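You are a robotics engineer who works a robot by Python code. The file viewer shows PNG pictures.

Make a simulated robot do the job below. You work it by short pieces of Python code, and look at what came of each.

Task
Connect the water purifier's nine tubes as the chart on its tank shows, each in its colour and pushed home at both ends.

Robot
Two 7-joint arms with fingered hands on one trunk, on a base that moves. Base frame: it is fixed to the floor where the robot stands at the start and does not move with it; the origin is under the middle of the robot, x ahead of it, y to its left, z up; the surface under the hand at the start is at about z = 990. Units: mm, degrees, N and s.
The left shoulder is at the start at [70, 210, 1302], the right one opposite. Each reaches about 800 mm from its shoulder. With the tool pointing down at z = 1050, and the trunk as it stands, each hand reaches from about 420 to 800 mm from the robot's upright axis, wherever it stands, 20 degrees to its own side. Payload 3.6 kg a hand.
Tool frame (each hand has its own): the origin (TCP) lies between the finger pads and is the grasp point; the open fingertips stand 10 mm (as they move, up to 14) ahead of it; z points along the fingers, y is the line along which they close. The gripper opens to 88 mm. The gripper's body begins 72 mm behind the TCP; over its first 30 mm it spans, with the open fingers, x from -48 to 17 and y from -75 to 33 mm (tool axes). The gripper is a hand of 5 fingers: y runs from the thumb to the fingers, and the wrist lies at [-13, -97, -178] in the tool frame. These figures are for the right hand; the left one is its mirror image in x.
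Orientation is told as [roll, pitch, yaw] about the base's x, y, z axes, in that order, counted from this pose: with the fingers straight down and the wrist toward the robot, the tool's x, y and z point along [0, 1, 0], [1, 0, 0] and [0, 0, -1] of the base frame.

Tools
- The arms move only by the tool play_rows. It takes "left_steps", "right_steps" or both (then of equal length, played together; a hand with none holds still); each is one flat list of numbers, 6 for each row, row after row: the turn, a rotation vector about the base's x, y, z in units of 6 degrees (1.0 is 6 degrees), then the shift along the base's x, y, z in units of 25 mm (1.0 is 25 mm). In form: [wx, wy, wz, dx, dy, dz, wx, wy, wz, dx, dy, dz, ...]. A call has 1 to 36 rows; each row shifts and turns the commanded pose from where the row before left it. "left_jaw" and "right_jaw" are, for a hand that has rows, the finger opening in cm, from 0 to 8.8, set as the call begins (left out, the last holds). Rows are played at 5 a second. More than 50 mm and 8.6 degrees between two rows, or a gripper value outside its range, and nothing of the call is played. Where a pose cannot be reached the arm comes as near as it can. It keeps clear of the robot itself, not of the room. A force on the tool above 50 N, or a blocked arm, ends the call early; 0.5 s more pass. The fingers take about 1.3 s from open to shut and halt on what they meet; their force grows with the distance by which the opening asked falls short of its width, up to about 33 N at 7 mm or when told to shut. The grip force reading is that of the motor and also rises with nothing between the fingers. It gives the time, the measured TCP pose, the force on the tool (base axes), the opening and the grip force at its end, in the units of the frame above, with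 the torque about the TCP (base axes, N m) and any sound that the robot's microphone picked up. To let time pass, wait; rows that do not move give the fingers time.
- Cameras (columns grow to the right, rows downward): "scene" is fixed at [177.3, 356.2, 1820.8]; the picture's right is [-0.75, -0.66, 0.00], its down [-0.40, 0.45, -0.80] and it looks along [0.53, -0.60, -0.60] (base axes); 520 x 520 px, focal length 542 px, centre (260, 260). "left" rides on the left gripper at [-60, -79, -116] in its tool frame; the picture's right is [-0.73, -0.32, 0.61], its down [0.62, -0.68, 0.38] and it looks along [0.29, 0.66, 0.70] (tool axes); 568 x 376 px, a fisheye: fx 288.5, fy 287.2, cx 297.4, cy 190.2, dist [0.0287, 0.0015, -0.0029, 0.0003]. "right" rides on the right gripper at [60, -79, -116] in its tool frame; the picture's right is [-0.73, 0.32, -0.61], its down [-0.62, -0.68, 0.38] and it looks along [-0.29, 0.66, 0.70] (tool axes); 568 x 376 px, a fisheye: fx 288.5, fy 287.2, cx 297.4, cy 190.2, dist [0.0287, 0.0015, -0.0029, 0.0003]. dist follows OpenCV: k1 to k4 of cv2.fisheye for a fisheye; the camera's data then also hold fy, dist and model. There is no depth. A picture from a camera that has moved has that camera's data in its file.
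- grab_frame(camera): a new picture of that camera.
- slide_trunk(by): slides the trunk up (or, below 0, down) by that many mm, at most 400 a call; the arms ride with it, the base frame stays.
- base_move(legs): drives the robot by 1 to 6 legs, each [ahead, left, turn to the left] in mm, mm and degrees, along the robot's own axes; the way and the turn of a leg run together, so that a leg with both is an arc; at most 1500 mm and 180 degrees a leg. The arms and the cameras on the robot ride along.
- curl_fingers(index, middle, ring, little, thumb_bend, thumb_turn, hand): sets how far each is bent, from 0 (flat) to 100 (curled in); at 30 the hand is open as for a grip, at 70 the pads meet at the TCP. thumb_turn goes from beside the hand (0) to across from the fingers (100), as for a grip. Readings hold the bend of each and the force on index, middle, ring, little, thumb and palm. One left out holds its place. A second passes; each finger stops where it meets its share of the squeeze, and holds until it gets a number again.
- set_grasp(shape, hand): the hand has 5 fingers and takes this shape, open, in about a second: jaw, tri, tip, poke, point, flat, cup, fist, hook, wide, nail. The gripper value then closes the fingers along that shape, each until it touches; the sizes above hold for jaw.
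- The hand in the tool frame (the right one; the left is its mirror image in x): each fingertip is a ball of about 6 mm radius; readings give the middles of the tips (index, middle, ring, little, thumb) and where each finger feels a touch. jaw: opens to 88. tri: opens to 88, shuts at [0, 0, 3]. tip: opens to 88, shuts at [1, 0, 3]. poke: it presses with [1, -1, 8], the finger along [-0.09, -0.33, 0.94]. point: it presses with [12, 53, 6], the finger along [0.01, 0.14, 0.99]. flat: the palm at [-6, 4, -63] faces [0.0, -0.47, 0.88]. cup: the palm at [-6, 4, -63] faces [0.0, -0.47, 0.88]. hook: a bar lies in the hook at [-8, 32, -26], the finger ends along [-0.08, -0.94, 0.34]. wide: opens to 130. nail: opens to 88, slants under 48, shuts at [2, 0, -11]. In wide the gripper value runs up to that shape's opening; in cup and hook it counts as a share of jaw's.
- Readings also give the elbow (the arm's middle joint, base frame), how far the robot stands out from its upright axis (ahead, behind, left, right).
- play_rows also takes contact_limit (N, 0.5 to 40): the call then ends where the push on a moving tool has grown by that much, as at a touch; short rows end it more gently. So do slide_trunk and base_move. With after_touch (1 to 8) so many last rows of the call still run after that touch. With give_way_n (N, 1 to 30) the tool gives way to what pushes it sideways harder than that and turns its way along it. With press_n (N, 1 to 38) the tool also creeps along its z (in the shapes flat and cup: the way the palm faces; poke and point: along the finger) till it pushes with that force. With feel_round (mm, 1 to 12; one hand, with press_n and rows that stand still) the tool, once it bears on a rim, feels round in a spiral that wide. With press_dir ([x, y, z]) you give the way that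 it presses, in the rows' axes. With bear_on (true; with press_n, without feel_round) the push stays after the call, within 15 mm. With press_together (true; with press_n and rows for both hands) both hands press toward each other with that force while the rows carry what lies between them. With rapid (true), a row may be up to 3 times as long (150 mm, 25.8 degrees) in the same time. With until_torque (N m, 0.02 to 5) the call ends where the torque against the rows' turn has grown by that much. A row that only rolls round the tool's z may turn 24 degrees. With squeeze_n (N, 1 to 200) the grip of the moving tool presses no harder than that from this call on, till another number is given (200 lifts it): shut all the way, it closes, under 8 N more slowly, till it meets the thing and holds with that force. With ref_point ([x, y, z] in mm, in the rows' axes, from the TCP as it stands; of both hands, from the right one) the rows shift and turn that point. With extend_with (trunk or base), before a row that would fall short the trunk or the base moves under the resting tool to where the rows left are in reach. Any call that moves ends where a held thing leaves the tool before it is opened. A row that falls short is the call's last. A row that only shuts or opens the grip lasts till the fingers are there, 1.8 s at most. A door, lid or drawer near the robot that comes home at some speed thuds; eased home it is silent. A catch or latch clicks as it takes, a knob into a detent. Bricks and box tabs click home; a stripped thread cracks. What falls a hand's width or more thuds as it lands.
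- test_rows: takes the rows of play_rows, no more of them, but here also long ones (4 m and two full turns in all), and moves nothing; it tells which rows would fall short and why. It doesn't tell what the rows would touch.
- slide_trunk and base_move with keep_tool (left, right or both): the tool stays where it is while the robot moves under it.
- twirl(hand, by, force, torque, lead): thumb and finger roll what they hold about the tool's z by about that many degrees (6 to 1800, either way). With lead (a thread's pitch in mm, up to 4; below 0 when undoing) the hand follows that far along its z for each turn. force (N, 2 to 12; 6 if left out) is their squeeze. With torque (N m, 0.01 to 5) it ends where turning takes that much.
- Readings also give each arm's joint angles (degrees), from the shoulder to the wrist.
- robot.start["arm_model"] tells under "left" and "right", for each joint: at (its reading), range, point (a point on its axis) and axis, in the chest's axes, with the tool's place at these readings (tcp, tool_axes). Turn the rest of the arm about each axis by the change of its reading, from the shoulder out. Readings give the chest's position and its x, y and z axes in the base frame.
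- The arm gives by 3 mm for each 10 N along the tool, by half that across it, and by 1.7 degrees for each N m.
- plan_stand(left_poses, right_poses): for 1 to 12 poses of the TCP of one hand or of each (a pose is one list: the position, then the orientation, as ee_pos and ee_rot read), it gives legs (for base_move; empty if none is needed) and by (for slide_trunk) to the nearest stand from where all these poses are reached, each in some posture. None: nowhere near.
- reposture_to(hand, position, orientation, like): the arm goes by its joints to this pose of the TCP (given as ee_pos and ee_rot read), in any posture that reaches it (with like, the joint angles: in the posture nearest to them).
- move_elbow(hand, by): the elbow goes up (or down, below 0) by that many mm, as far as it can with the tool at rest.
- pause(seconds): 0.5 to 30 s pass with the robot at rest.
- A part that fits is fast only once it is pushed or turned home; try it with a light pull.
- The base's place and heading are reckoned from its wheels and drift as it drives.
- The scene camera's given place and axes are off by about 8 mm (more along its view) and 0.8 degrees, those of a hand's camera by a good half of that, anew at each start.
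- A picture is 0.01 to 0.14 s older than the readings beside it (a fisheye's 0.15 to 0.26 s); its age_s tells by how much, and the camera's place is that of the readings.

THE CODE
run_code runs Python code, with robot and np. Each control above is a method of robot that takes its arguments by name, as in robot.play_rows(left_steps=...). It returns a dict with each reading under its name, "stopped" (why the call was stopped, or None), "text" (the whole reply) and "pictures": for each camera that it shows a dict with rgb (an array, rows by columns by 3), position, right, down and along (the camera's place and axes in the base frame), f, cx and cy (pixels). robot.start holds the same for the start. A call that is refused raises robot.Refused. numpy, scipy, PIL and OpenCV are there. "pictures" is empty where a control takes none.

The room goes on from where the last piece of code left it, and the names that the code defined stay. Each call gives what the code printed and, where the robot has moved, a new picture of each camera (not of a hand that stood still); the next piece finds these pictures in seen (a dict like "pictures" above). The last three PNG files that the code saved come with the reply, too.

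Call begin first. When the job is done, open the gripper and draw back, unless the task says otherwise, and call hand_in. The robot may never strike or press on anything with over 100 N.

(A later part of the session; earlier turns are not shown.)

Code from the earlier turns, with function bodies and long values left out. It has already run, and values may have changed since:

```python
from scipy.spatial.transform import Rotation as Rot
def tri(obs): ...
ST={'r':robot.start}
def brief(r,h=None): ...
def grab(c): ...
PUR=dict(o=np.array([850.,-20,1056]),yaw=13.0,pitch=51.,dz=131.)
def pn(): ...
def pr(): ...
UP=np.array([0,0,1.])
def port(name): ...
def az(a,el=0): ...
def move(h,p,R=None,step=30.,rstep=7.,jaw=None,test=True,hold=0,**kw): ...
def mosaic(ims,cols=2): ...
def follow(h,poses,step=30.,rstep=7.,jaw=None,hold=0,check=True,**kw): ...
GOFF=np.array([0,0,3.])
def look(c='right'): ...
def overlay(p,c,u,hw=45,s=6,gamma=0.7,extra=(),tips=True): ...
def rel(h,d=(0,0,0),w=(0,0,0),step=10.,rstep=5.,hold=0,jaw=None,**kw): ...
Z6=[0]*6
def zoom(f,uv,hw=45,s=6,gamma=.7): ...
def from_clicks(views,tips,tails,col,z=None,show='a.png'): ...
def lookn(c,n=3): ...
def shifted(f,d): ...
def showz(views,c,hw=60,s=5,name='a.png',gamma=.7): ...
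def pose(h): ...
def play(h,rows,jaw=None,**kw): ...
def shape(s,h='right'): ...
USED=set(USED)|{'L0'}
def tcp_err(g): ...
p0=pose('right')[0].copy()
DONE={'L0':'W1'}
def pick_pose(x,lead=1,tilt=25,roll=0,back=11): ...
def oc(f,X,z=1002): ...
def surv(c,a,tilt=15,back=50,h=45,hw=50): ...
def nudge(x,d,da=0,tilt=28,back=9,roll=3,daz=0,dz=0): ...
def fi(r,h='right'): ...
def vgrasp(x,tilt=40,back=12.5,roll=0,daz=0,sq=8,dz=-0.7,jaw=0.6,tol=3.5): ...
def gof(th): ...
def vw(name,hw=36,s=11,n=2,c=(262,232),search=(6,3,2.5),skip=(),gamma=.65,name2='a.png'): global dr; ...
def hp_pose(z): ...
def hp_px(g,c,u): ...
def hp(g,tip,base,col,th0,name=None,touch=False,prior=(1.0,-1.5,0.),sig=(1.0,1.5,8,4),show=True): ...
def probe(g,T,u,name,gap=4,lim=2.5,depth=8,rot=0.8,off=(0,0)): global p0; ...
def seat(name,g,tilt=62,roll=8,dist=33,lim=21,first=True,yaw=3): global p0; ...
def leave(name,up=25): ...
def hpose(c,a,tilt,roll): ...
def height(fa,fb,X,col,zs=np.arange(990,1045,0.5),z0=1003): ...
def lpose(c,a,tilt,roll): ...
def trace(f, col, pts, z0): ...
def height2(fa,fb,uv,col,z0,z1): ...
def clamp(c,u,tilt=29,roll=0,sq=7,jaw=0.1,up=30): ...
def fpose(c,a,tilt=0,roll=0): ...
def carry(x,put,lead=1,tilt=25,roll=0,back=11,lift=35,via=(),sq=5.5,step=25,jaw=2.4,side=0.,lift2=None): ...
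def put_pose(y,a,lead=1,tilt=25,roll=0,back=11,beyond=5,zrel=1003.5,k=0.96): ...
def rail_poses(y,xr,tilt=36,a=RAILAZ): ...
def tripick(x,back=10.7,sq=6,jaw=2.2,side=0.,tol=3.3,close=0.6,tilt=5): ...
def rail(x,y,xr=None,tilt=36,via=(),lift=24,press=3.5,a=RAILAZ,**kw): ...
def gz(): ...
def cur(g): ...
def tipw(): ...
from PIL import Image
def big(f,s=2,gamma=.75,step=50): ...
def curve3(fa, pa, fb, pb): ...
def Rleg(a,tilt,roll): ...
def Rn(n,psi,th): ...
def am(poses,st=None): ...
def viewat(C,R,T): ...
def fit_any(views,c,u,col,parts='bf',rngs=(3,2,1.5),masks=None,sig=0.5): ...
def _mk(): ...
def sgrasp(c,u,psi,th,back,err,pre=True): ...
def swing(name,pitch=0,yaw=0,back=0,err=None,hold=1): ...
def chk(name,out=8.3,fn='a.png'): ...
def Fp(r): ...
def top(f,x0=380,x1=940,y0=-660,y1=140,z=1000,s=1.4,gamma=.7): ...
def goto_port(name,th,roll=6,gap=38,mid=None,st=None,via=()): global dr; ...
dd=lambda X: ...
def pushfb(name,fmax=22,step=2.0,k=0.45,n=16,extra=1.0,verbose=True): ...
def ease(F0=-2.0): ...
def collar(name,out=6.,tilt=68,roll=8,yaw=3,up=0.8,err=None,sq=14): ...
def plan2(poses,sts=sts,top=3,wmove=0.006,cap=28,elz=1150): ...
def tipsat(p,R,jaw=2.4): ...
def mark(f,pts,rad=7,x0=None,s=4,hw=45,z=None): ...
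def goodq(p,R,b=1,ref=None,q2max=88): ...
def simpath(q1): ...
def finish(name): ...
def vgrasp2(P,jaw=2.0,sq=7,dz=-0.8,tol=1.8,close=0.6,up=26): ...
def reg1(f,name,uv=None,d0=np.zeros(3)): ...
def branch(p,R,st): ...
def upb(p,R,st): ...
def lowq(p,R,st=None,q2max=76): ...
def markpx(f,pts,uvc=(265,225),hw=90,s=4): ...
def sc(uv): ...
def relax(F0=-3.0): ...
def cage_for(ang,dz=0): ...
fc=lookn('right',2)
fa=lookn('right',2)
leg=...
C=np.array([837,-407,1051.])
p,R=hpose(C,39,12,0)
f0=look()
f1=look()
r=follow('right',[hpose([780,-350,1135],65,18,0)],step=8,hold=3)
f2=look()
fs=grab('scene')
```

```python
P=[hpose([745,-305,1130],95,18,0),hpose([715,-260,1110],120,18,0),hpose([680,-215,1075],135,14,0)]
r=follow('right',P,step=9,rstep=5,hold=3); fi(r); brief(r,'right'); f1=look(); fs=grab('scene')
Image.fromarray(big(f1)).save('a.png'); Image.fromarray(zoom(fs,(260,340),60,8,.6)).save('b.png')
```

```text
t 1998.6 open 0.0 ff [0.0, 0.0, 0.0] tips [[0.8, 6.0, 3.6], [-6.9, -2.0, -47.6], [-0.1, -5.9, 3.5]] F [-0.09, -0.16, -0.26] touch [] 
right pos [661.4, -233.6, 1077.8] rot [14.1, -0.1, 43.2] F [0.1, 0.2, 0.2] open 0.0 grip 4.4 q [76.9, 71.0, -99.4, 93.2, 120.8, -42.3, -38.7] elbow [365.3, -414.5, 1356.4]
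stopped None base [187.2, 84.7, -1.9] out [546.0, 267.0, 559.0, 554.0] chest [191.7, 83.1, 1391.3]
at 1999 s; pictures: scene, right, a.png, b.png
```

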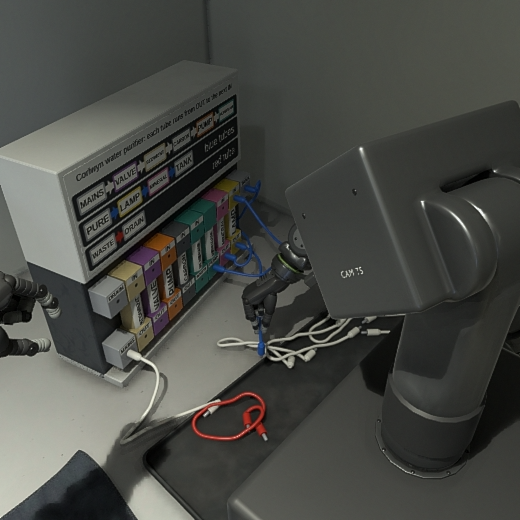

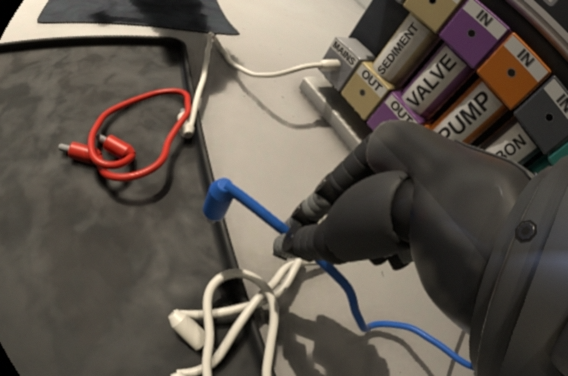

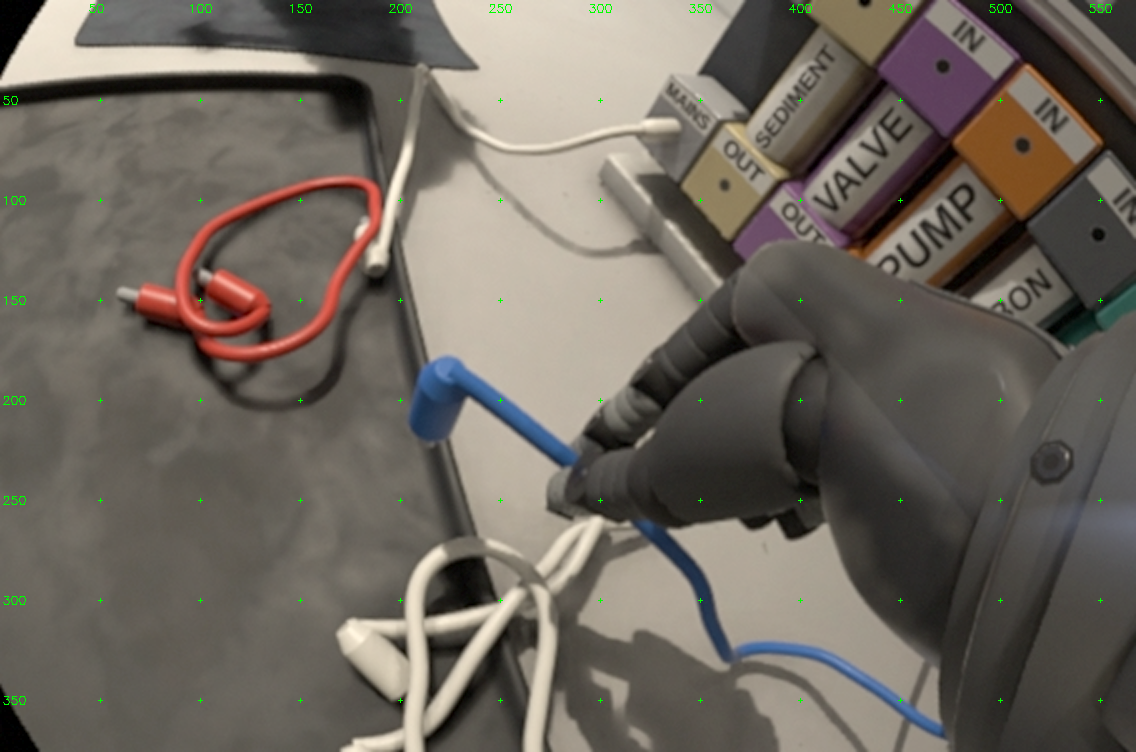

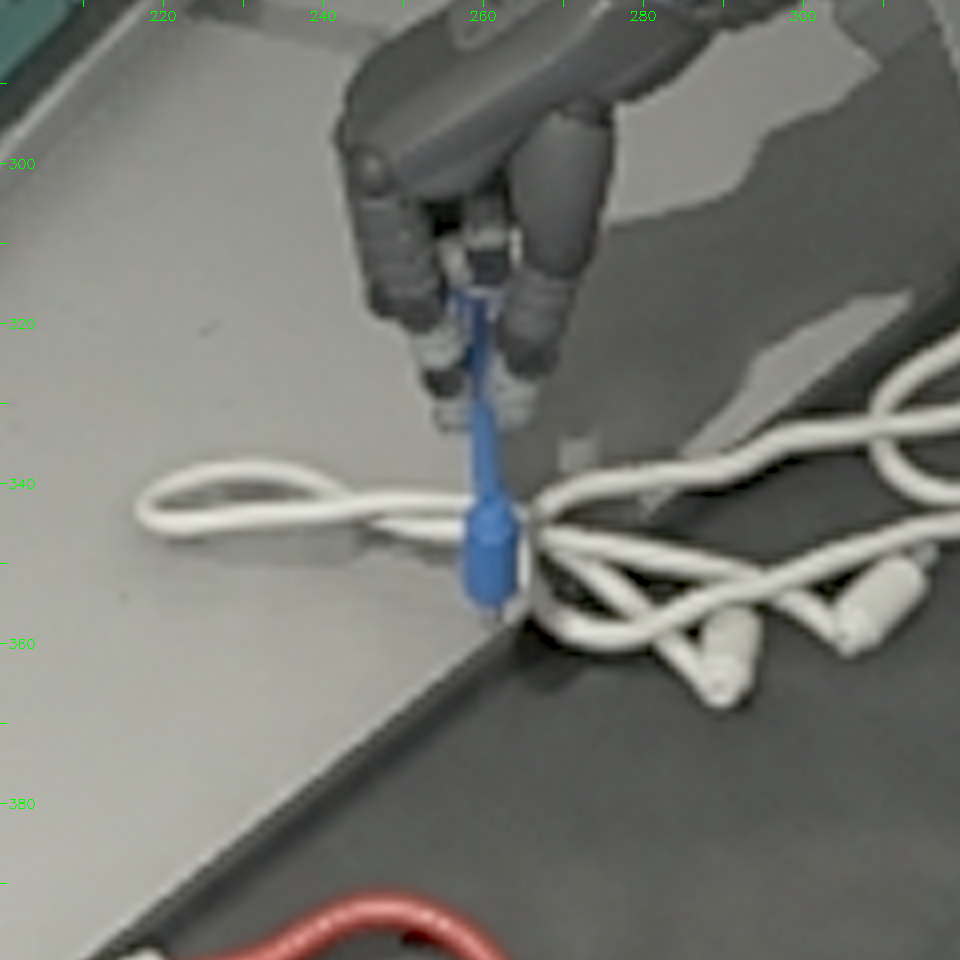

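```python
A,e=tri([(f1,(226,183)),(fs,sc((261,342)))]); print(A.round(),e)
c0=gz(); off=c0-A; S=np.array([630,-176,995.5]); dirn=az(-22)
print(cage_for(10), np.linalg.norm(cage_for(10)-[897,-410,1060]))
r=follow('right',[hpose(cage_for(10,20),135,14,0),hpose(cage_for(10,1),135,14,0)],step=6,hold=1); fi(r)
r=follow('right',[hpose(cage_for(a,-d_),135,t,0) for a,d_,t in ((20,2,12),(32,3,8),(45,3,4))],step=4,hold=2,contact_limit=2.5); fi(r); f1=look(); print(gz())
r=play('right',[Z6]*3,jaw=0.7,squeeze_n=200); r=play('right',[Z6]*4,jaw=1.6)
r=rel('right',(0,0,45),step=8,hold=1)
c=np.array([640,-185,1008.]); V=[]
for cc,a,t,ro in (((685,-215,1062),150,15,0),((640,-240,1062),80,10,0)):
    r=follow('right',[hpose(cc,a,t,ro)],hold=2); V.append(look())
showz(V,c,hw=50,s=6); brief(r,'right')
```

```text
[ 649. -183. 1085.] [array([-1.8,  1. ]), array([-0.4, -0.4])]
[ 667.44 -210.18 1025.68] 306.27054459830094
t 2002.2 open 0.0 ff [0.1, 0.1, 0.0] tips [[0.8, 6.0, 3.6], [-6.9, -2.0, -47.6], [0.9, -4.2, 4.5]] F [0.6, -0.1, 0.4] touch [] 
t 2003.8 open 0.0 ff [0.0, 0.0, 0.0] tips [[0.8, 6.0, 3.6], [-6.9, -2.0, -47.6], [0.9, -4.2, 4.5]] F [0.4, 0.2, 2.3] touch [] stopped in row 5 (right h
[ 673.9 -213.  1020.9]
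right pos [620.5, -257.9, 1065.4] rot [10.1, 0.1, -12.3] F [-0.5, 0.0, -0.7] open 15.4 grip 0.0 q [75.9, 83.6, -105.9, 122.5, 34.4, -41.4, 79.7] elbow [297.5, -431.6, 1366.9]
stopped None base [187.2, 84.7, -1.9] out [480.0, 267.0, 559.0, 579.0] chest [191.0, 83.4, 1388.6]
at 2013 s; pictures: scene, right, a.png
```

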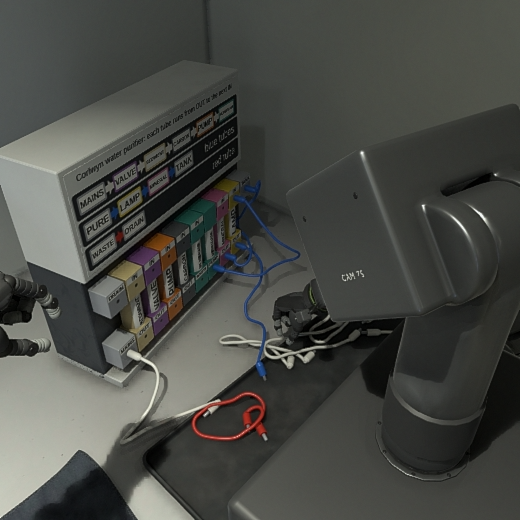

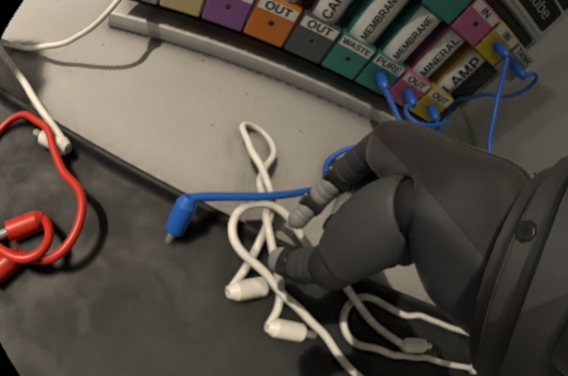

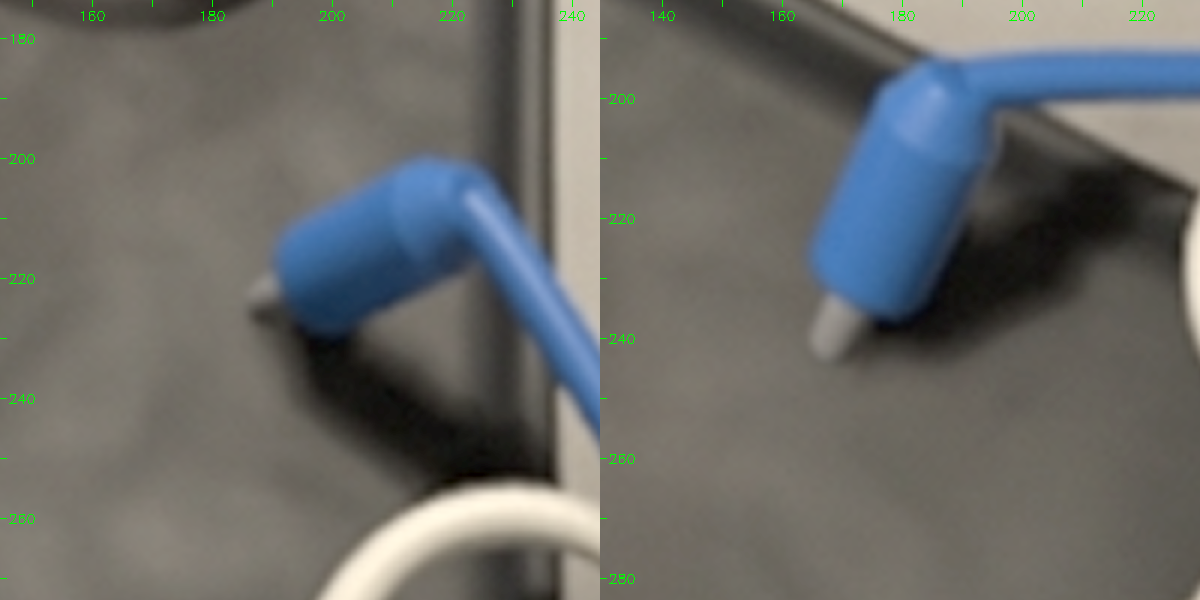

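```python
def wig(name,F0=13.,offs=None,nload=5,pref=None,smax=2.2,show=True):
    a=0.54*pr()-0.84*UP; b=0.84*pr()+0.54*UP
    if offs is None: offs=[(1.2,0),(2.4,0),(0,-1.2),(-1.2,0),(-2.4,0),(-1.3,-1.6),(0,-2.4),(1.5,-1.6),(1.3,1.2),(-1.3,1.2),(0,0)]
    p00=pose('right')[0].copy() if pref is None else pref; ST['pref']=p00; r=play('right',[Z6]*2); F=Fp(r); ok=False; fr=[]
    for o in [(0,0)]*nload+list(offs):
        e=p00+o[0]*a+o[1]*b-pose('right')[0]; e-=(e@pn())*pn(); s_=np.clip((F0+F[0])*0.45,-1,smax)
        r=rel('right',pn()*s_+e*0.9-UP*0.12*s_,step=6,hold=2); F=Fp(r); d=pose('right')[0]-p00; ff=r['right_finger forces']
        print(o,'n,a,b',np.round([d@pn(),d@a,d@b],1),'F',F,'ff',[ff[i] for i in (0,1,4)],'op',r['right_opening']); fr.append(look())
        if 'snap' in str(r.get('heard','')) or 'click' in str(r.get('heard','')): ok=True; break
        if ff[4]<3 or -F[0]>F0+9: break
    if ok: USED.add(name); DONE[name]=True
    print('SEATED' if ok else 'NO SNAP',name,'t',r['time']); ST['fr']=fr
    if show:
        k=np.unique(np.linspace(0,len(fr)-1,8).round().astype(int)); Image.fromarray(mosaic([zoom(fr[i],(280,233),35,5,.65) for i in k],4)).save('a.png')
    return ok
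x=from_clicks(V,[(187.5,224),(167,242.5)],[(222,205.5),(187.5,196)],'b')
u=az(x[3],x[4]); R=Rn(u,62,42); p=x[:3]-13.5*u-R@GOFF; upv=np.cross(R[:,1],u); p=p-1.5*upv; G=(p,R); print(np.round(tipsat(p,R,2.0),1)); am([G])
play('right',[Z6],squeeze_n=200); shape('tri')
r=follow('right',[(p+UP*45,R)],hold=1,jaw=2.0); r=move('right',p+UP*20,R,hold=2,test=False); f0=look()
r=move('right',p+UP*10,R,step=3,hold=1,test=False); f1=look()
Image.fromarray(mosaic([overlay(v,x[:3],u,hw=42,s=7) for v in (f0,f1)],2)).save('b.png'); fi(r)
```

```text
len 40.8 plug [ 642.7 -178.8 1005.   173.   -59.7] [41, 46] 0.28
[[ 650.7 -163.  1011. ]
 [ 663.2 -167.6 1015.5]
 [ 644.2 -195.3 1018.5]]
[ 650. -180. 1019.] (29, [20, 62, -40, 112, -121, 52, 143], [339, -384, 1247]) (32, [44, 69, -72, 112, 61, -41, -28], [365, -398, 1300])
t 2020.0 open 19.7 ff [0.0, 0.1, 0.0] tips [[8.2, 15.8, 2.6], [-6.8, 15.6, 3.0], [-0.7, -16.8, 2.6]] F [0.3, 0.4, -0.1] touch []
at 2020 s; pictures: scene, right, a.png, b.png
```

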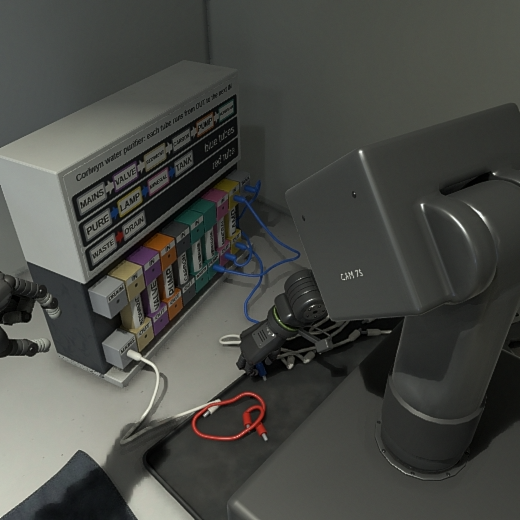

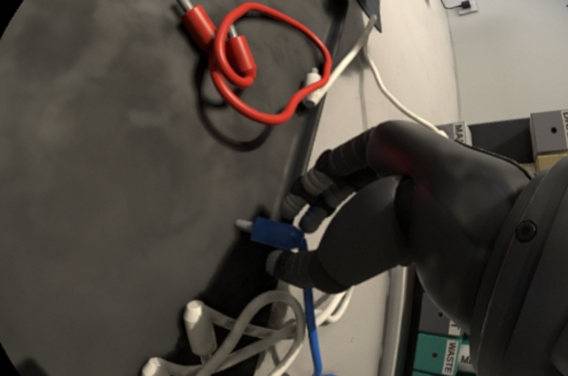

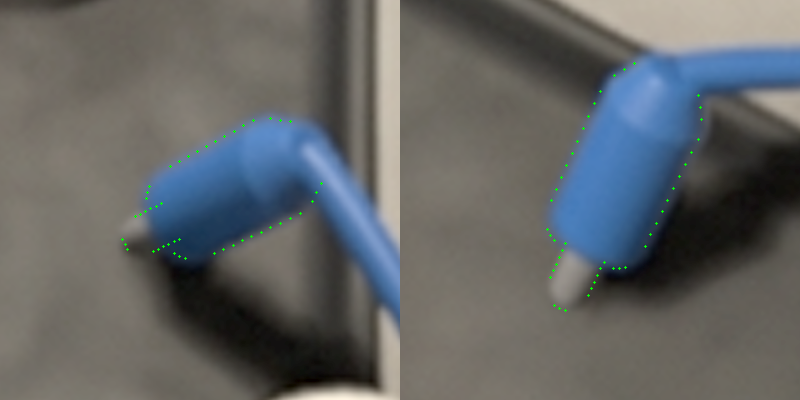

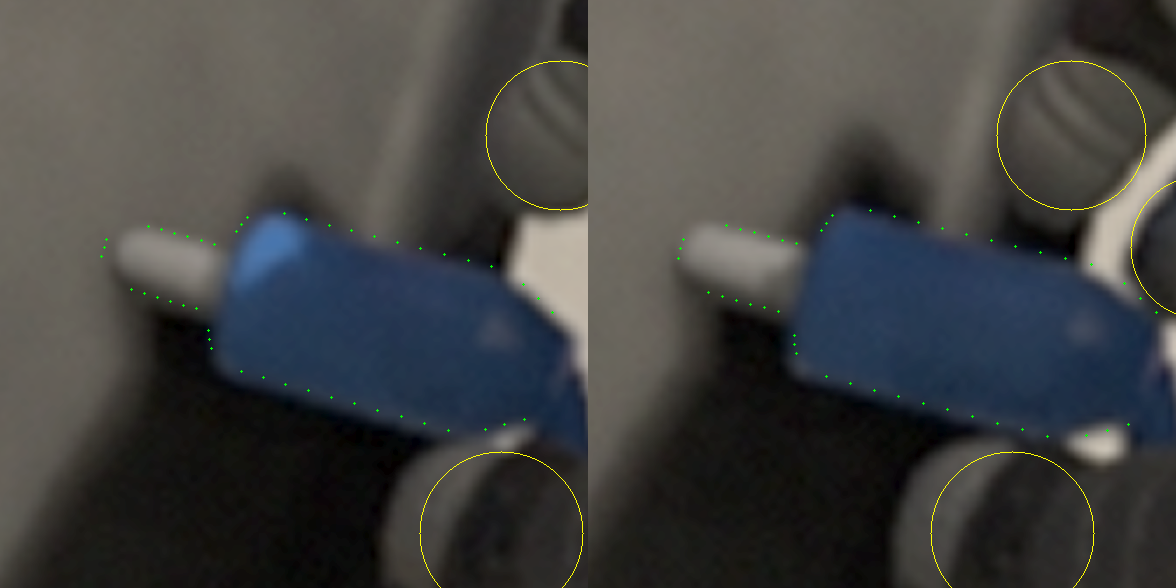

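```python
p2=p-1.5*(R@np.array([-0.39,0.52,0.76]))
r=move('right',p2,R,step=2,hold=1,test=False,contact_limit=2); fi(r); f0=look()
r=play('right',[Z6]*7,jaw=0.6,squeeze_n=7); fi(r); f1=look()
r=rel('right',UP*25+[3,-3,0],step=8,hold=1); fi(r); f2=look()
Image.fromarray(mosaic([zoom(v,(280,235),45,5,.65) for v in (f0,f1,f2)],3)).save('b.png')
ff=r['right_finger forces']; assert min(ff[0],ff[1])>0.8 and ff[4]>3
p,R=pose('right')
MID=[(p+UP*20+[8,-8,0],R),hpose([700,-230,1105],115,15,0),hpose([745,-280,1150],70,35,3),hpose([800,-345,1190],30,43,6)]
g=goto_port('U7',45,mid=MID)
```

```text
t 2021.4 open 19.7 ff [0.1, 0.0, 0.1] tips [[8.2, 15.8, 2.6], [-6.8, 15.6, 3.0], [-0.7, -16.8, 2.6]] F [-0.5, -0.9, -0.2] touch [] 
t 2023.4 open 10.5 ff [2.7, 1.2, 3.5] tips [[7.1, 11.2, 2.8], [-6.6, 10.6, 2.1], [0.1, -11.0, 1.9]] F [-0.06, 0.05, 0.01] touch [[5.7, 7.4, 4.2], [-5.0, 7.0, -0.7], [0.4, -5.9, 1.7]] 
t 2024.8 open 8.5 ff [3.7, 1.8, 5.1] tips [[7.1, 11.2, 2.8], [-6.8, 10.0, 3.4], [-0.2, -10.9, 2.9]] F [-0.8, 0.2, 0.0] touch [[6.0, 6.6, 3.2], [-4.9, 6.1, 1.6], [0.7, -6.7, 1.3]] 
t 2031.3 open 10.0 ff [3.8, 1.3, 5.0] tips [[7.0, 11.4, 4.9], [-6.7, 9.8, 2.6], [0.4, -11.0, 2.1]] F [0.7, -0.3, 0.2] touch [[6.5, 6.8, 4.4], [-5.4, 6.1, 0.5], [0.5, -5.6, 2.5]] 
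t 2033.8 open 9.2 ff [4.2, 1.2, 5.2] tips [[7.0, 11.4, 4.9], [-6.7, 9.8, 2.6], [0.4, -11.0, 2.1]] F [-0.15, -0.24, -0.27] touch [[5.8, 7.0, 3.7], [-4.3, 5.6, -0.4], [0.8, -6.0, 1.3]] 
right pos [839.5, -394.1, 1191.6] rot [44.8, 5.8, -79.1] F [0.3, 0.4, -1.3] open 9.2 grip 6.8 q [89.3, 62.7, -101.8, 82.2, 41.2, -51.6, 137.6] elbow [406.3, -393.7, 1382.0]
stopped None base [187.2, 84.7, -1.9] out [687.0, 267.0, 558.0, 535.0] chest [191.9, 85.1, 1389.3]
register: too few 1
hole px [214.  217.7]
at 2034 s; pictures: scene, right, b.png, a.png
```

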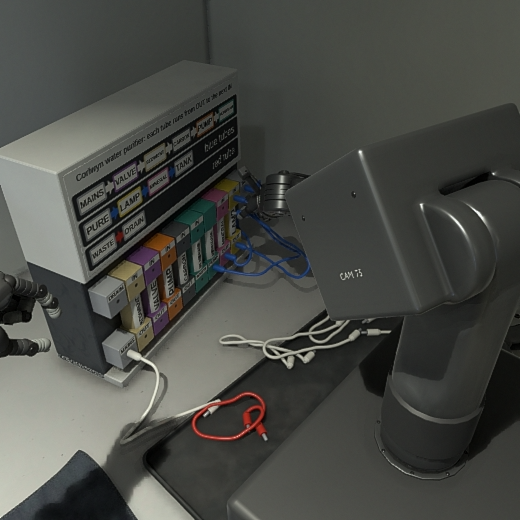

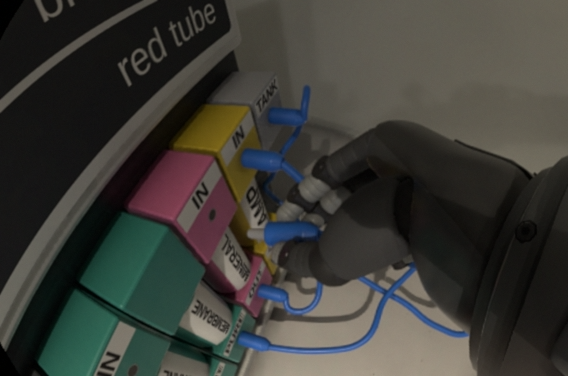

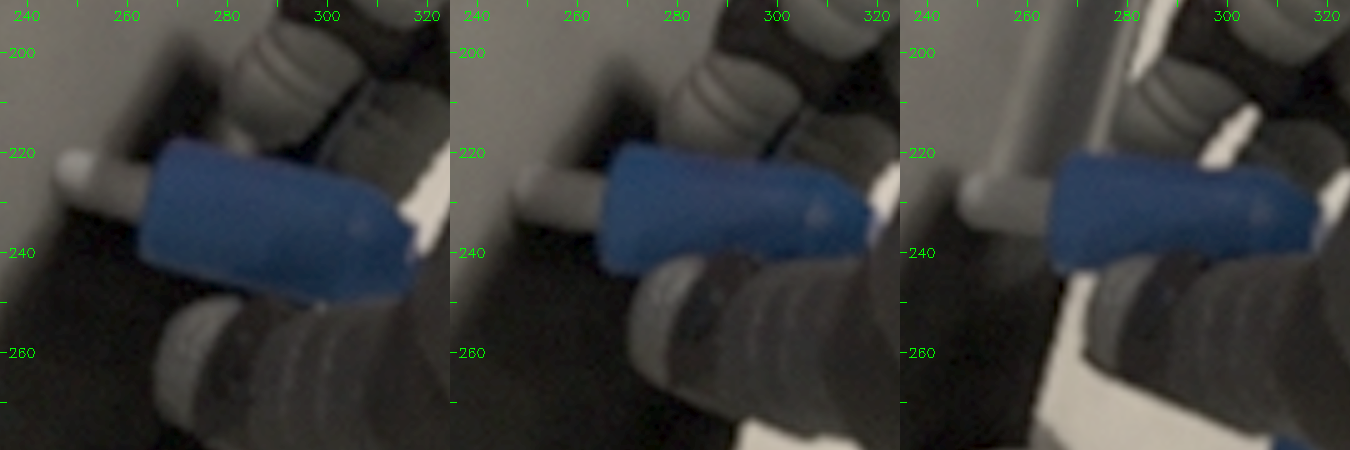

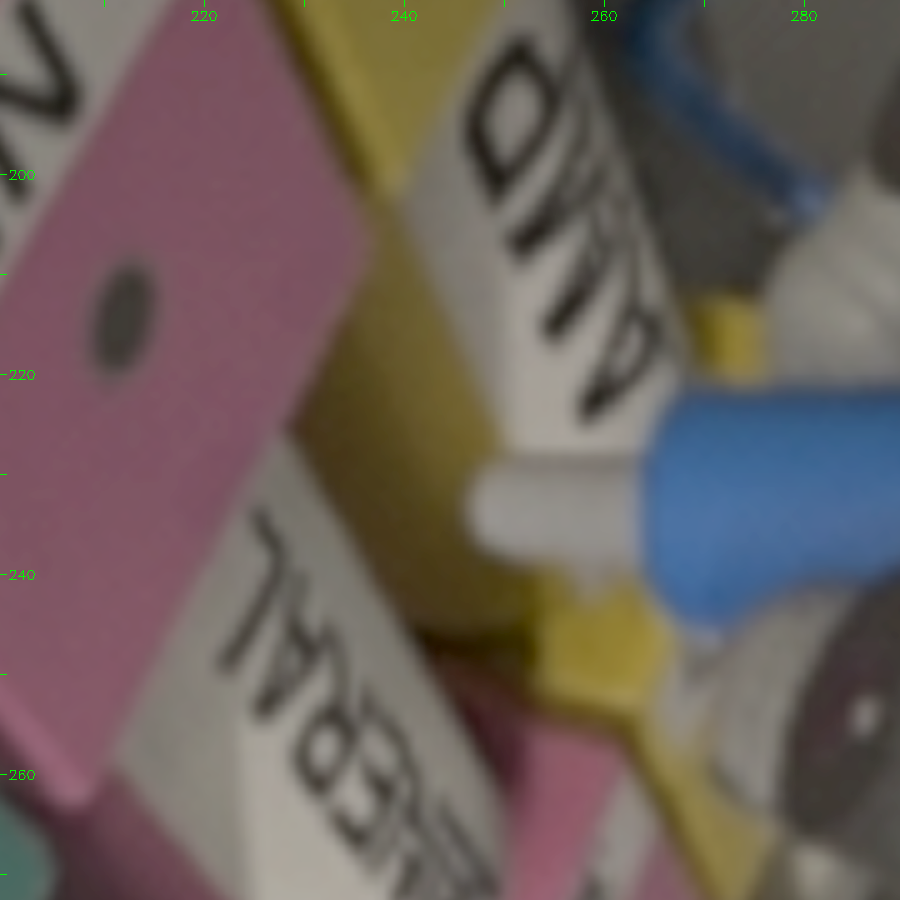

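```python
g,dr=reg1(g,'U7',uv=np.array([211.9,214.4]))
T,u=hp(g,np.array([246.3,233.3]),np.array([264.1,233.2]),'b',47,'U7',sig=(1.2,1.5,8,8))
g=probe(g,T,u,'U7',rot=1.0); adv=(pose('right')[0]-p0)@pn(); print('adv',round(adv,1)); assert adv>3.5
r=play('right',[Z6]*4,jaw=0.2,squeeze_n=16); fi(r); print(Fp(r)); g=chk('U7',out=7.7,fn='b.png')
```

```text
reg1 [-1.61  0.64 -1.54]
front,ey,ev,th,yaw [ 14.5   2.5  -1.1  50.1 -10.4] cost 2.3 nE 8 apex [246.3 233.1] base [264.1 233.5]
tip rel port (n,r,up): [-24.38  -4.13  -4.49] axis az/el err [11.  -4.1]
adv 5.6 F(n,r,z) [-1.4  0.6 -0.3] ff [4.4, 1.5, 0.0, 0.1, 5.1, 0.1] stop 
t 2038.5 open 9.2 ff [4.4, 1.5, 5.1] tips [[6.8, 10.2, 3.9], [-7.0, 9.2, 2.4], [-0.6, -9.6, 2.5]] F [-1.3, -0.9, -0.3] touch [[5.9, 7.8, 3.6], [-4.6, 5.7, 1.1], [1.0, -6.7, 1.4]] stopped in row 12 (right 
register: too few 0
hole px [254.9 233.9]
adv 5.6
t 2039.5 open 6.8 ff [10.6, 5.5, 13.0] tips [[6.9, 11.2, 4.2], [-8.0, 6.6, 2.5], [-0.1, -8.7, 1.7]] F [-2.15, -0.59, -0.22] touch [[5.8, 8.6, 4.3], [-4.3, 4.9, 1.5], [0.3, -4.9, 2.6]] 
[-2.2  0.2 -0.2]
at 2040 s; pictures: scene, right, a.png, b.png
```

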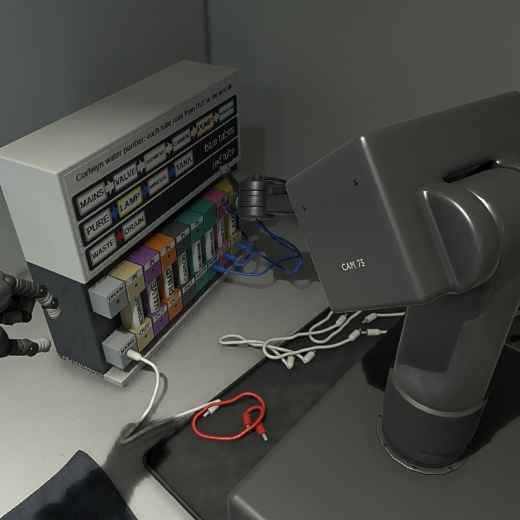

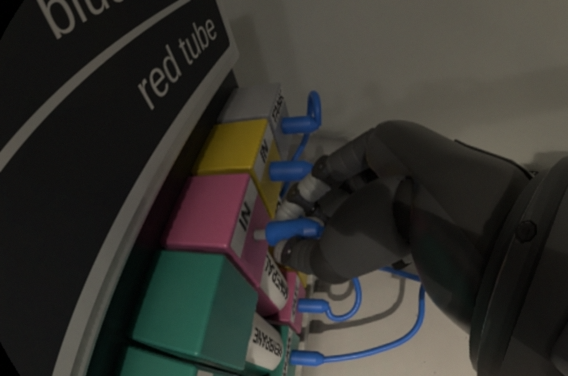

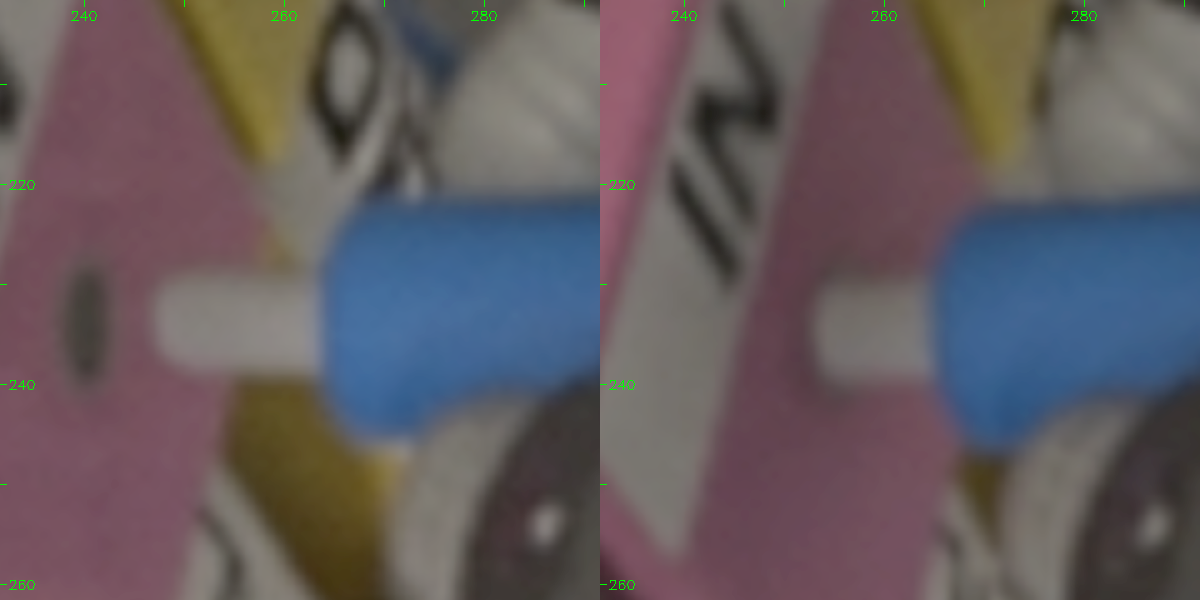

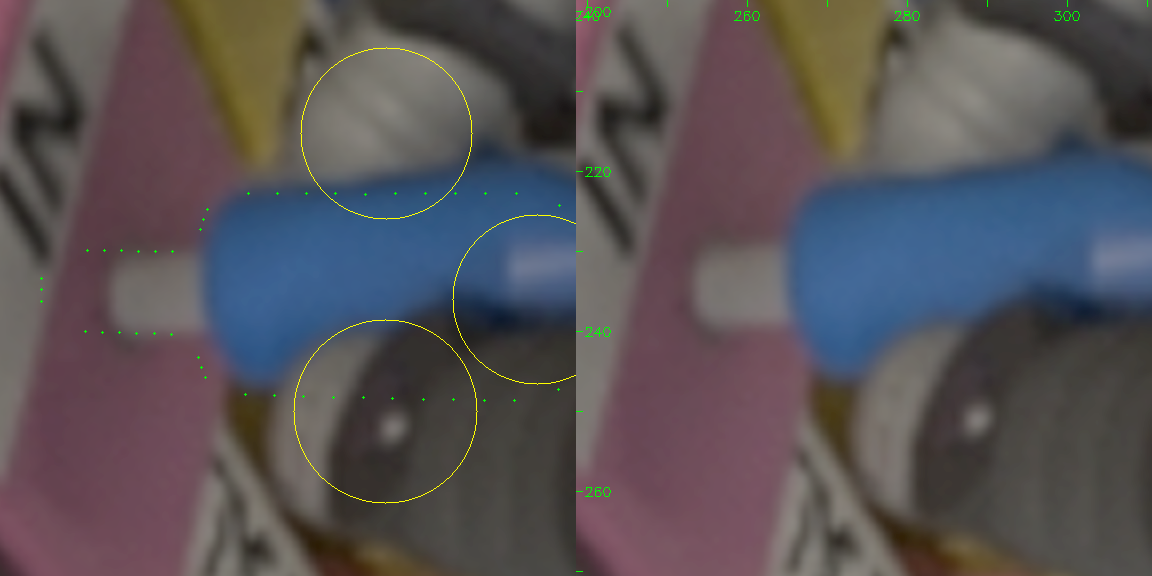

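```python
def swab(name,da=0.,db=0.,hold=2):
    a=0.54*pr()-0.84*UP; b=0.84*pr()+0.54*UP; w=np.cross(-pn(),da*a+db*b)
    p,R=pose('right'); c=port(name)+2*pn()-dr[:3]; dR=Rot.from_rotvec(np.radians(w)).as_matrix()
    return rel('right',c+dR@(p-c)-p,w,step=2,rstep=3,hold=hold)
r=swab('U7',0,-6.5); fi(r); print(Fp(r)); g=chk('U7',out=7.7,fn='b.png')
```

```text
t 2040.7 open 7.5 ff [8.4, 2.9, 9.5] tips [[7.8, 10.2, 3.8], [-8.2, 6.7, 1.8], [-0.1, -8.7, 1.7]] F [-1.02, -0.49, -0.54] touch [[7.4, 6.7, 4.4], [-5.1, 5.1, 1.1], [0.4, -4.9, 1.9]] 
[-1.1  0.3 -0.5]
at 2041 s; pictures: scene, right, b.png
```

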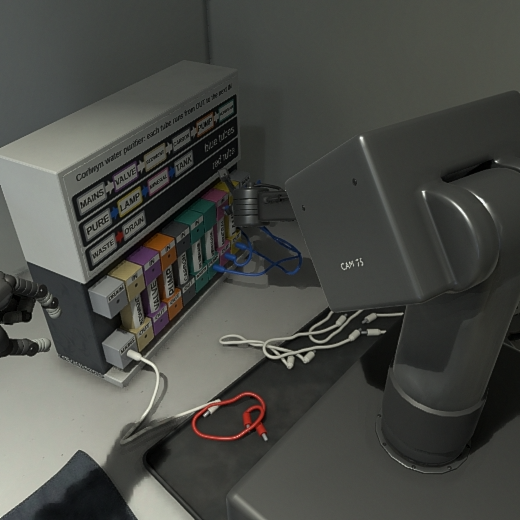

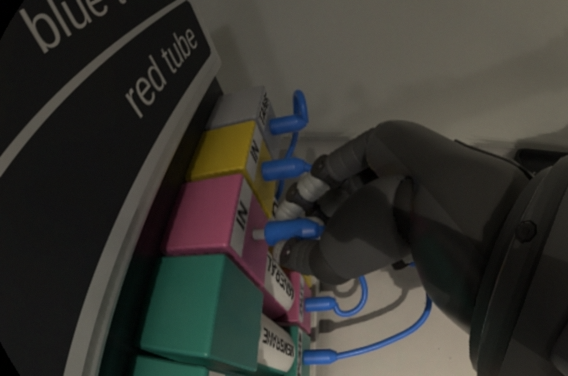

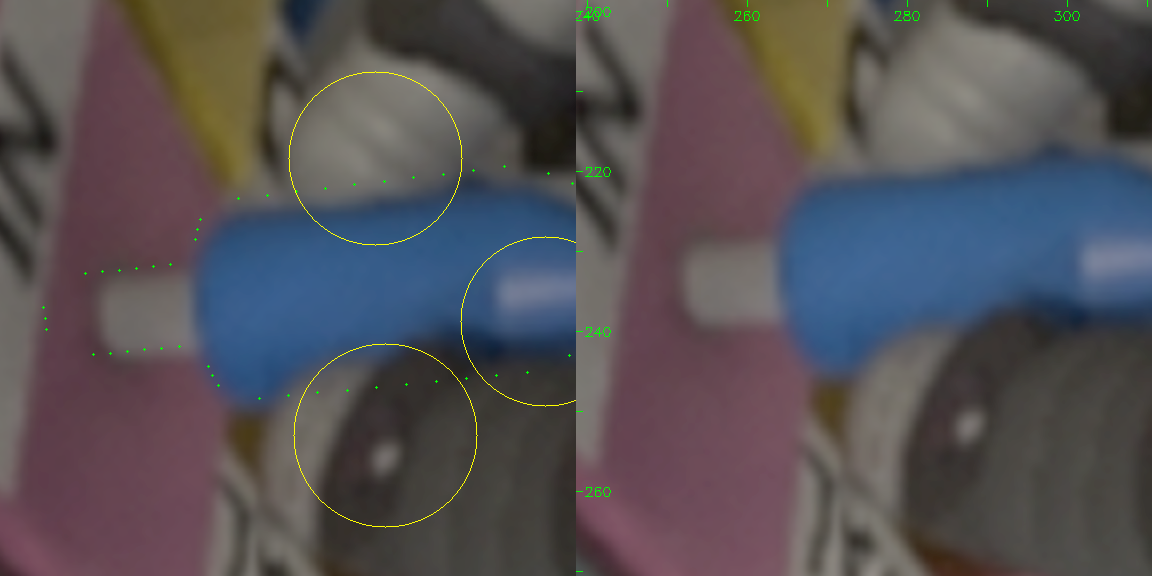

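```python
ok=wig('U7',F0=13.)
```

```text
(0, 0) n,a,b [2.  0.1 0.2] F [-3.   0.6  1.1] ff [11.3, 5.3, 13.1] op 5.2
(0, 0) n,a,b [ 3.7 -0.2  0.1] F [-5.2  1.2  1.5] ff [11.0, 4.6, 11.1] op 5.1
(0, 0) n,a,b [ 5.2 -0.1  0. ] F [-7.5  1.6  2.7] ff [11.1, 4.8, 11.3] op 5.3
(0, 0) n,a,b [3.4 1.  0.7] F [-9.7  1.   2.5] ff [13.2, 9.7, 14.3] op 5.7
(0, 0) n,a,b [ 5.6  0.4 -0.4] F [-12.8   0.7   1.3] ff [10.6, 7.4, 13.5] op 5.9
(1.2, 0) n,a,b [5.9 1.2 0. ] F [-10.6   1.3  -0.7] ff [10.6, 7.6, 14.1] op 5.8
(2.4, 0) n,a,b [ 7.2  2.4 -0.2] F [-10.6   1.6   0.9] ff [10.4, 0.4, 13.7] op 5.6
(0, -1.2) n,a,b [ 8.1  0.4 -0.9] F [-10.7   3.1  -1.8] ff [10.9, 0.2, 14.1] op 5.4
(-1.2, 0) n,a,b [ 9.2 -0.5 -0.2] F [-12.2   2.   -4. ] ff [10.3, 0.2, 15.1] op 5.4
(-2.4, 0) n,a,b [ 9.4 -1.7  0.2] F [-13.    2.7  -4.8] ff [10.6, 0.0, 15.3] op 5.4
(-1.3, -1.6) n,a,b [ 9.5 -1.  -1.2] F [-12.3   4.7  -3.7] ff [11.5, 0.0, 14.8] op 5.3
(0, -2.4) n,a,b [ 9.6  0.2 -2.1] F [-11.2   5.5  -0.8] ff [12.4, 0.0, 14.1] op 5.2
(1.5, -1.6) n,a,b [10.4  1.4 -1.5] F [-11.4   3.8  -0.6] ff [12.0, 0.0, 15.4] op 5.3
(1.3, 1.2) n,a,b [11.1  1.3  0.5] F [-11.9   2.3  -1.4] ff [10.6, 0.1, 16.3] op 5.3
(-1.3, 1.2) n,a,b [11.5 -0.8  0.9] F [-12.6   1.5  -4.2] ff [10.2, 0.1, 17.0] op 5.2
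(0, 0) n,a,b [11.7 -0.   0. ] F [-13.1   2.2  -4. ] ff [10.3, 0.1, 16.6] op 5.3
NO SNAP U7 t 2053.6
at 2054 s; pictures: scene, right, a.png
```

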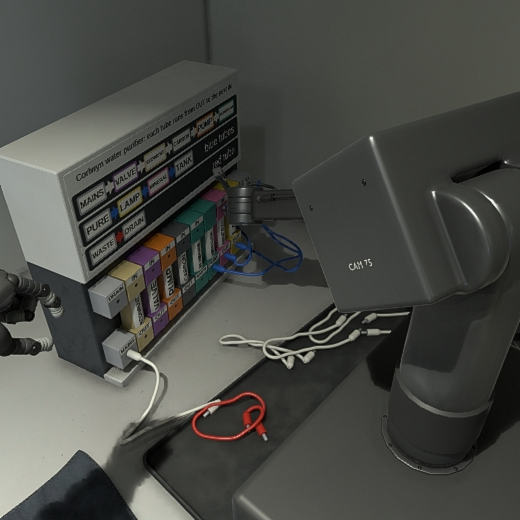

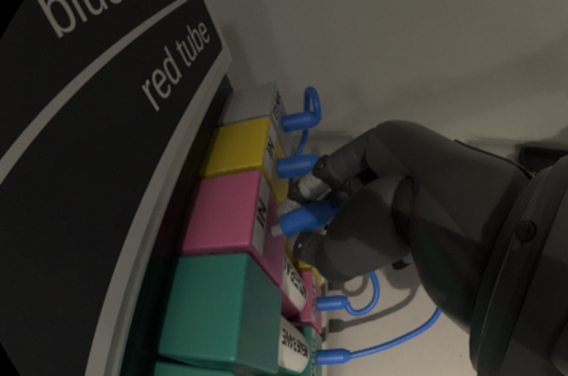

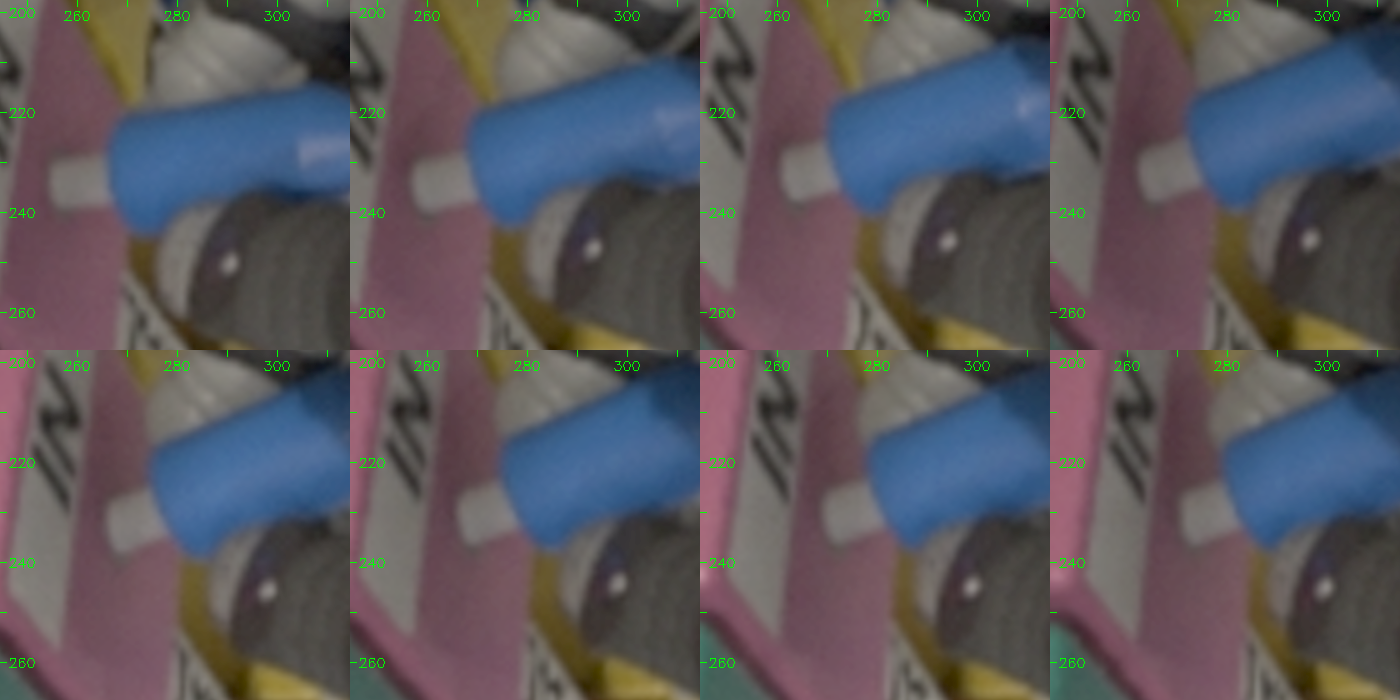

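```python
fi(ST['r']); brief(ST['r'],'right'); f=lookn('right',2); fs=grab('scene')
X,e=tri([(f,(231,84)),(fs,sc((239.5,158)))]); print('tank corner',X.round(),e,'n',((X-port('U7'))@pn()).round(),'cam n',((f['position']-port('U7'))@pn()).round(),f['position'].round())
g=shifted(f,dr*[1,1,1,0,0,0])
im=[]
for yw,pt in ((0,0),(20,0),(25,0),(15,10)):
    u=az(PUR['yaw']+yw,-pt); c=port('U7')+2.0*pn()-9.5*u; im.append(overlay(g,c,u,hw=32,s=5,tips=False))
Image.fromarray(mosaic(im,4)).save('a.png'); Image.fromarray(zoom(f,(295,222),42,10,.65)).save('b.png')
```

```text
t 2053.6 open 5.3 ff [10.3, 0.1, 16.6] tips [[7.6, 13.5, 4.8], [-7.4, 5.4, 1.4], [-5.9, -1.1, -0.7]] F [-12.5, -4.6, -4.0] touch [[7.4, 11.5, 3.9], [-3.5, 2.0, -0.7]] 
right pos [878.6, -383.1, 1191.5] rot [52.5, 7.0, -94.9] F [-12.3, -5.5, -2.7] open 5.3 grip 15.3 q [82.5, 50.1, -95.8, 71.4, 30.9, -62.4, 157.9] elbow [461.3, -351.2, 1365.2]
stopped None base [187.2, 84.7, -1.9] out [724.0, 267.0, 556.0, 494.0] chest [187.7, 81.4, 1396.5]
tank corner [1041. -551. 1189.] [array([-4.9, -3.6]), array([1.3, 2.6])] n 81.0 cam n -46.0 [ 850. -287. 1317.]
at 2054 s; pictures: a.png, b.png
```

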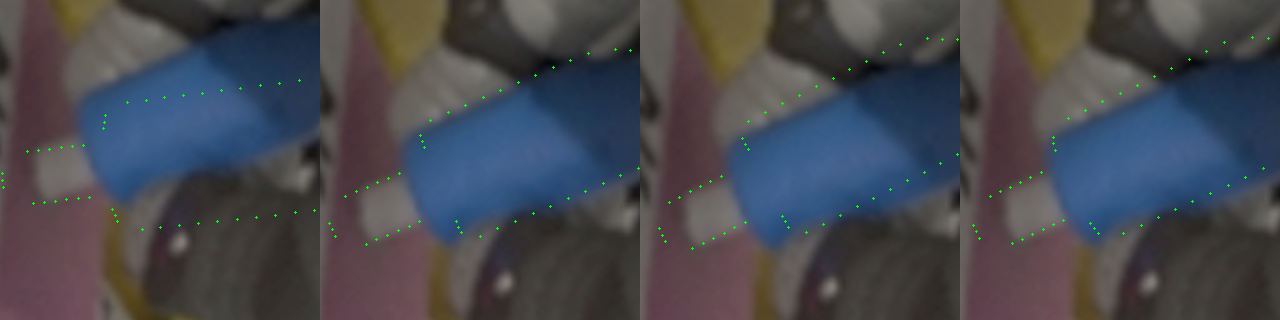

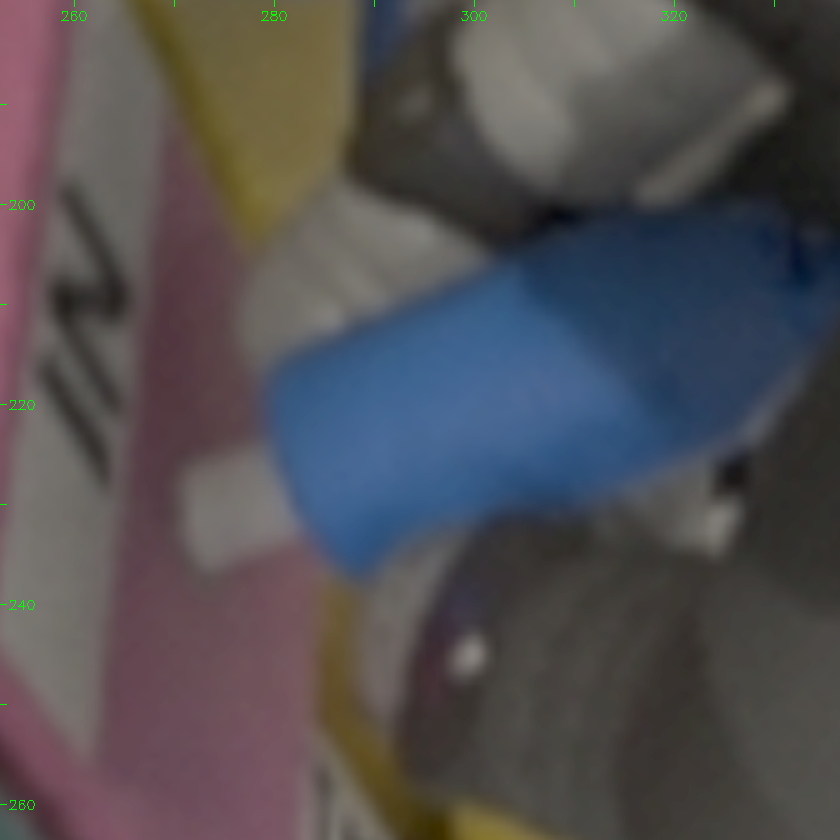

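```python
def step_al(name,yaw=0.,pitch=0.,dl=(0,0),F0=13.,n=3):
    # yaw>0: hand swings tail to the left; pitch>0: tail down; dl=(right,up) extra shift
    fr=[]; ok=False; F=Fp(play('right',[Z6]*2))
    for i in range(n):
        w=(-yaw*UP+pitch*pr())/n; p,R=pose('right'); c=port(name)+2*pn()-dr[:3]; dR=Rot.from_rotvec(np.radians(w)).as_matrix()
        r=rel('right',c+dR@(p-c)-p+(dl[0]*pr()+dl[1]*UP)/n+pn()*np.clip((F0+F[0])*0.45,-1,1.5),w,step=6,rstep=5,hold=2); F=Fp(r); ff=r['right_finger forces']
        print('F',F,'ff',[ff[i] for i in (0,1,4)],'tips',[r['right_fingertips'][i] for i in (0,1,4)]); fr.append(look())
        if 'snap' in str(r.get('heard','')) or 'click' in str(r.get('heard','')): ok=True; break
        if ff[4]<3: break
    if ok: USED.add(name); DONE[name]=True
    print('SEATED' if ok else 'NO SNAP',r['time']); ST['fr']=fr
    Image.fromarray(mosaic([overlay(shifted(f,dr*[1,1,1,0,0,0]),port(name)-(0 if ok else 6.5)*pn(),pn(),hw=35,s=6,tips=False) for f in fr[-3:]],min(3,len(fr)))).save('a.png'); return ok
ok=step_al('U7',yaw=8,dl=(-3,-2.5),n=3); brief(ST['r'],'right')
```

```text
F [-12.    4.1  -1.9] ff [11.4, 0.2, 14.5] tips [[7.6, 13.5, 4.8], [-7.4, 5.4, 1.4], [-3.6, -0.5, -0.2]]
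F [-12.5   5.2  -0.9] ff [11.8, 0.4, 13.6] tips [[7.6, 13.5, 4.8], [-7.4, 5.4, 1.4], [-3.6, -0.5, -0.2]]
F [-9.8  5.2 -2.2] ff [10.8, 0.0, 11.4] tips [[7.4, 15.5, 5.0], [-7.4, 5.4, 1.4], [-3.7, -1.5, -0.7]]
NO SNAP 2056.7
right pos [881.6, -377.6, 1187.8] rot [52.5, 7.2, -102.9] F [-6.9, -5.8, -4.0] open 5.2 grip 15.2 q [81.8, 45.4, -94.8, 67.9, 30.4, -70.1, 162.9] elbow [475.8, -333.6, 1363.2]
stopped None base [187.2, 84.7, -1.9] out [725.0, 267.0, 556.0, 476.0] chest [191.0, 80.8, 1395.9]
at 2057 s; pictures: scene, right, a.png
```

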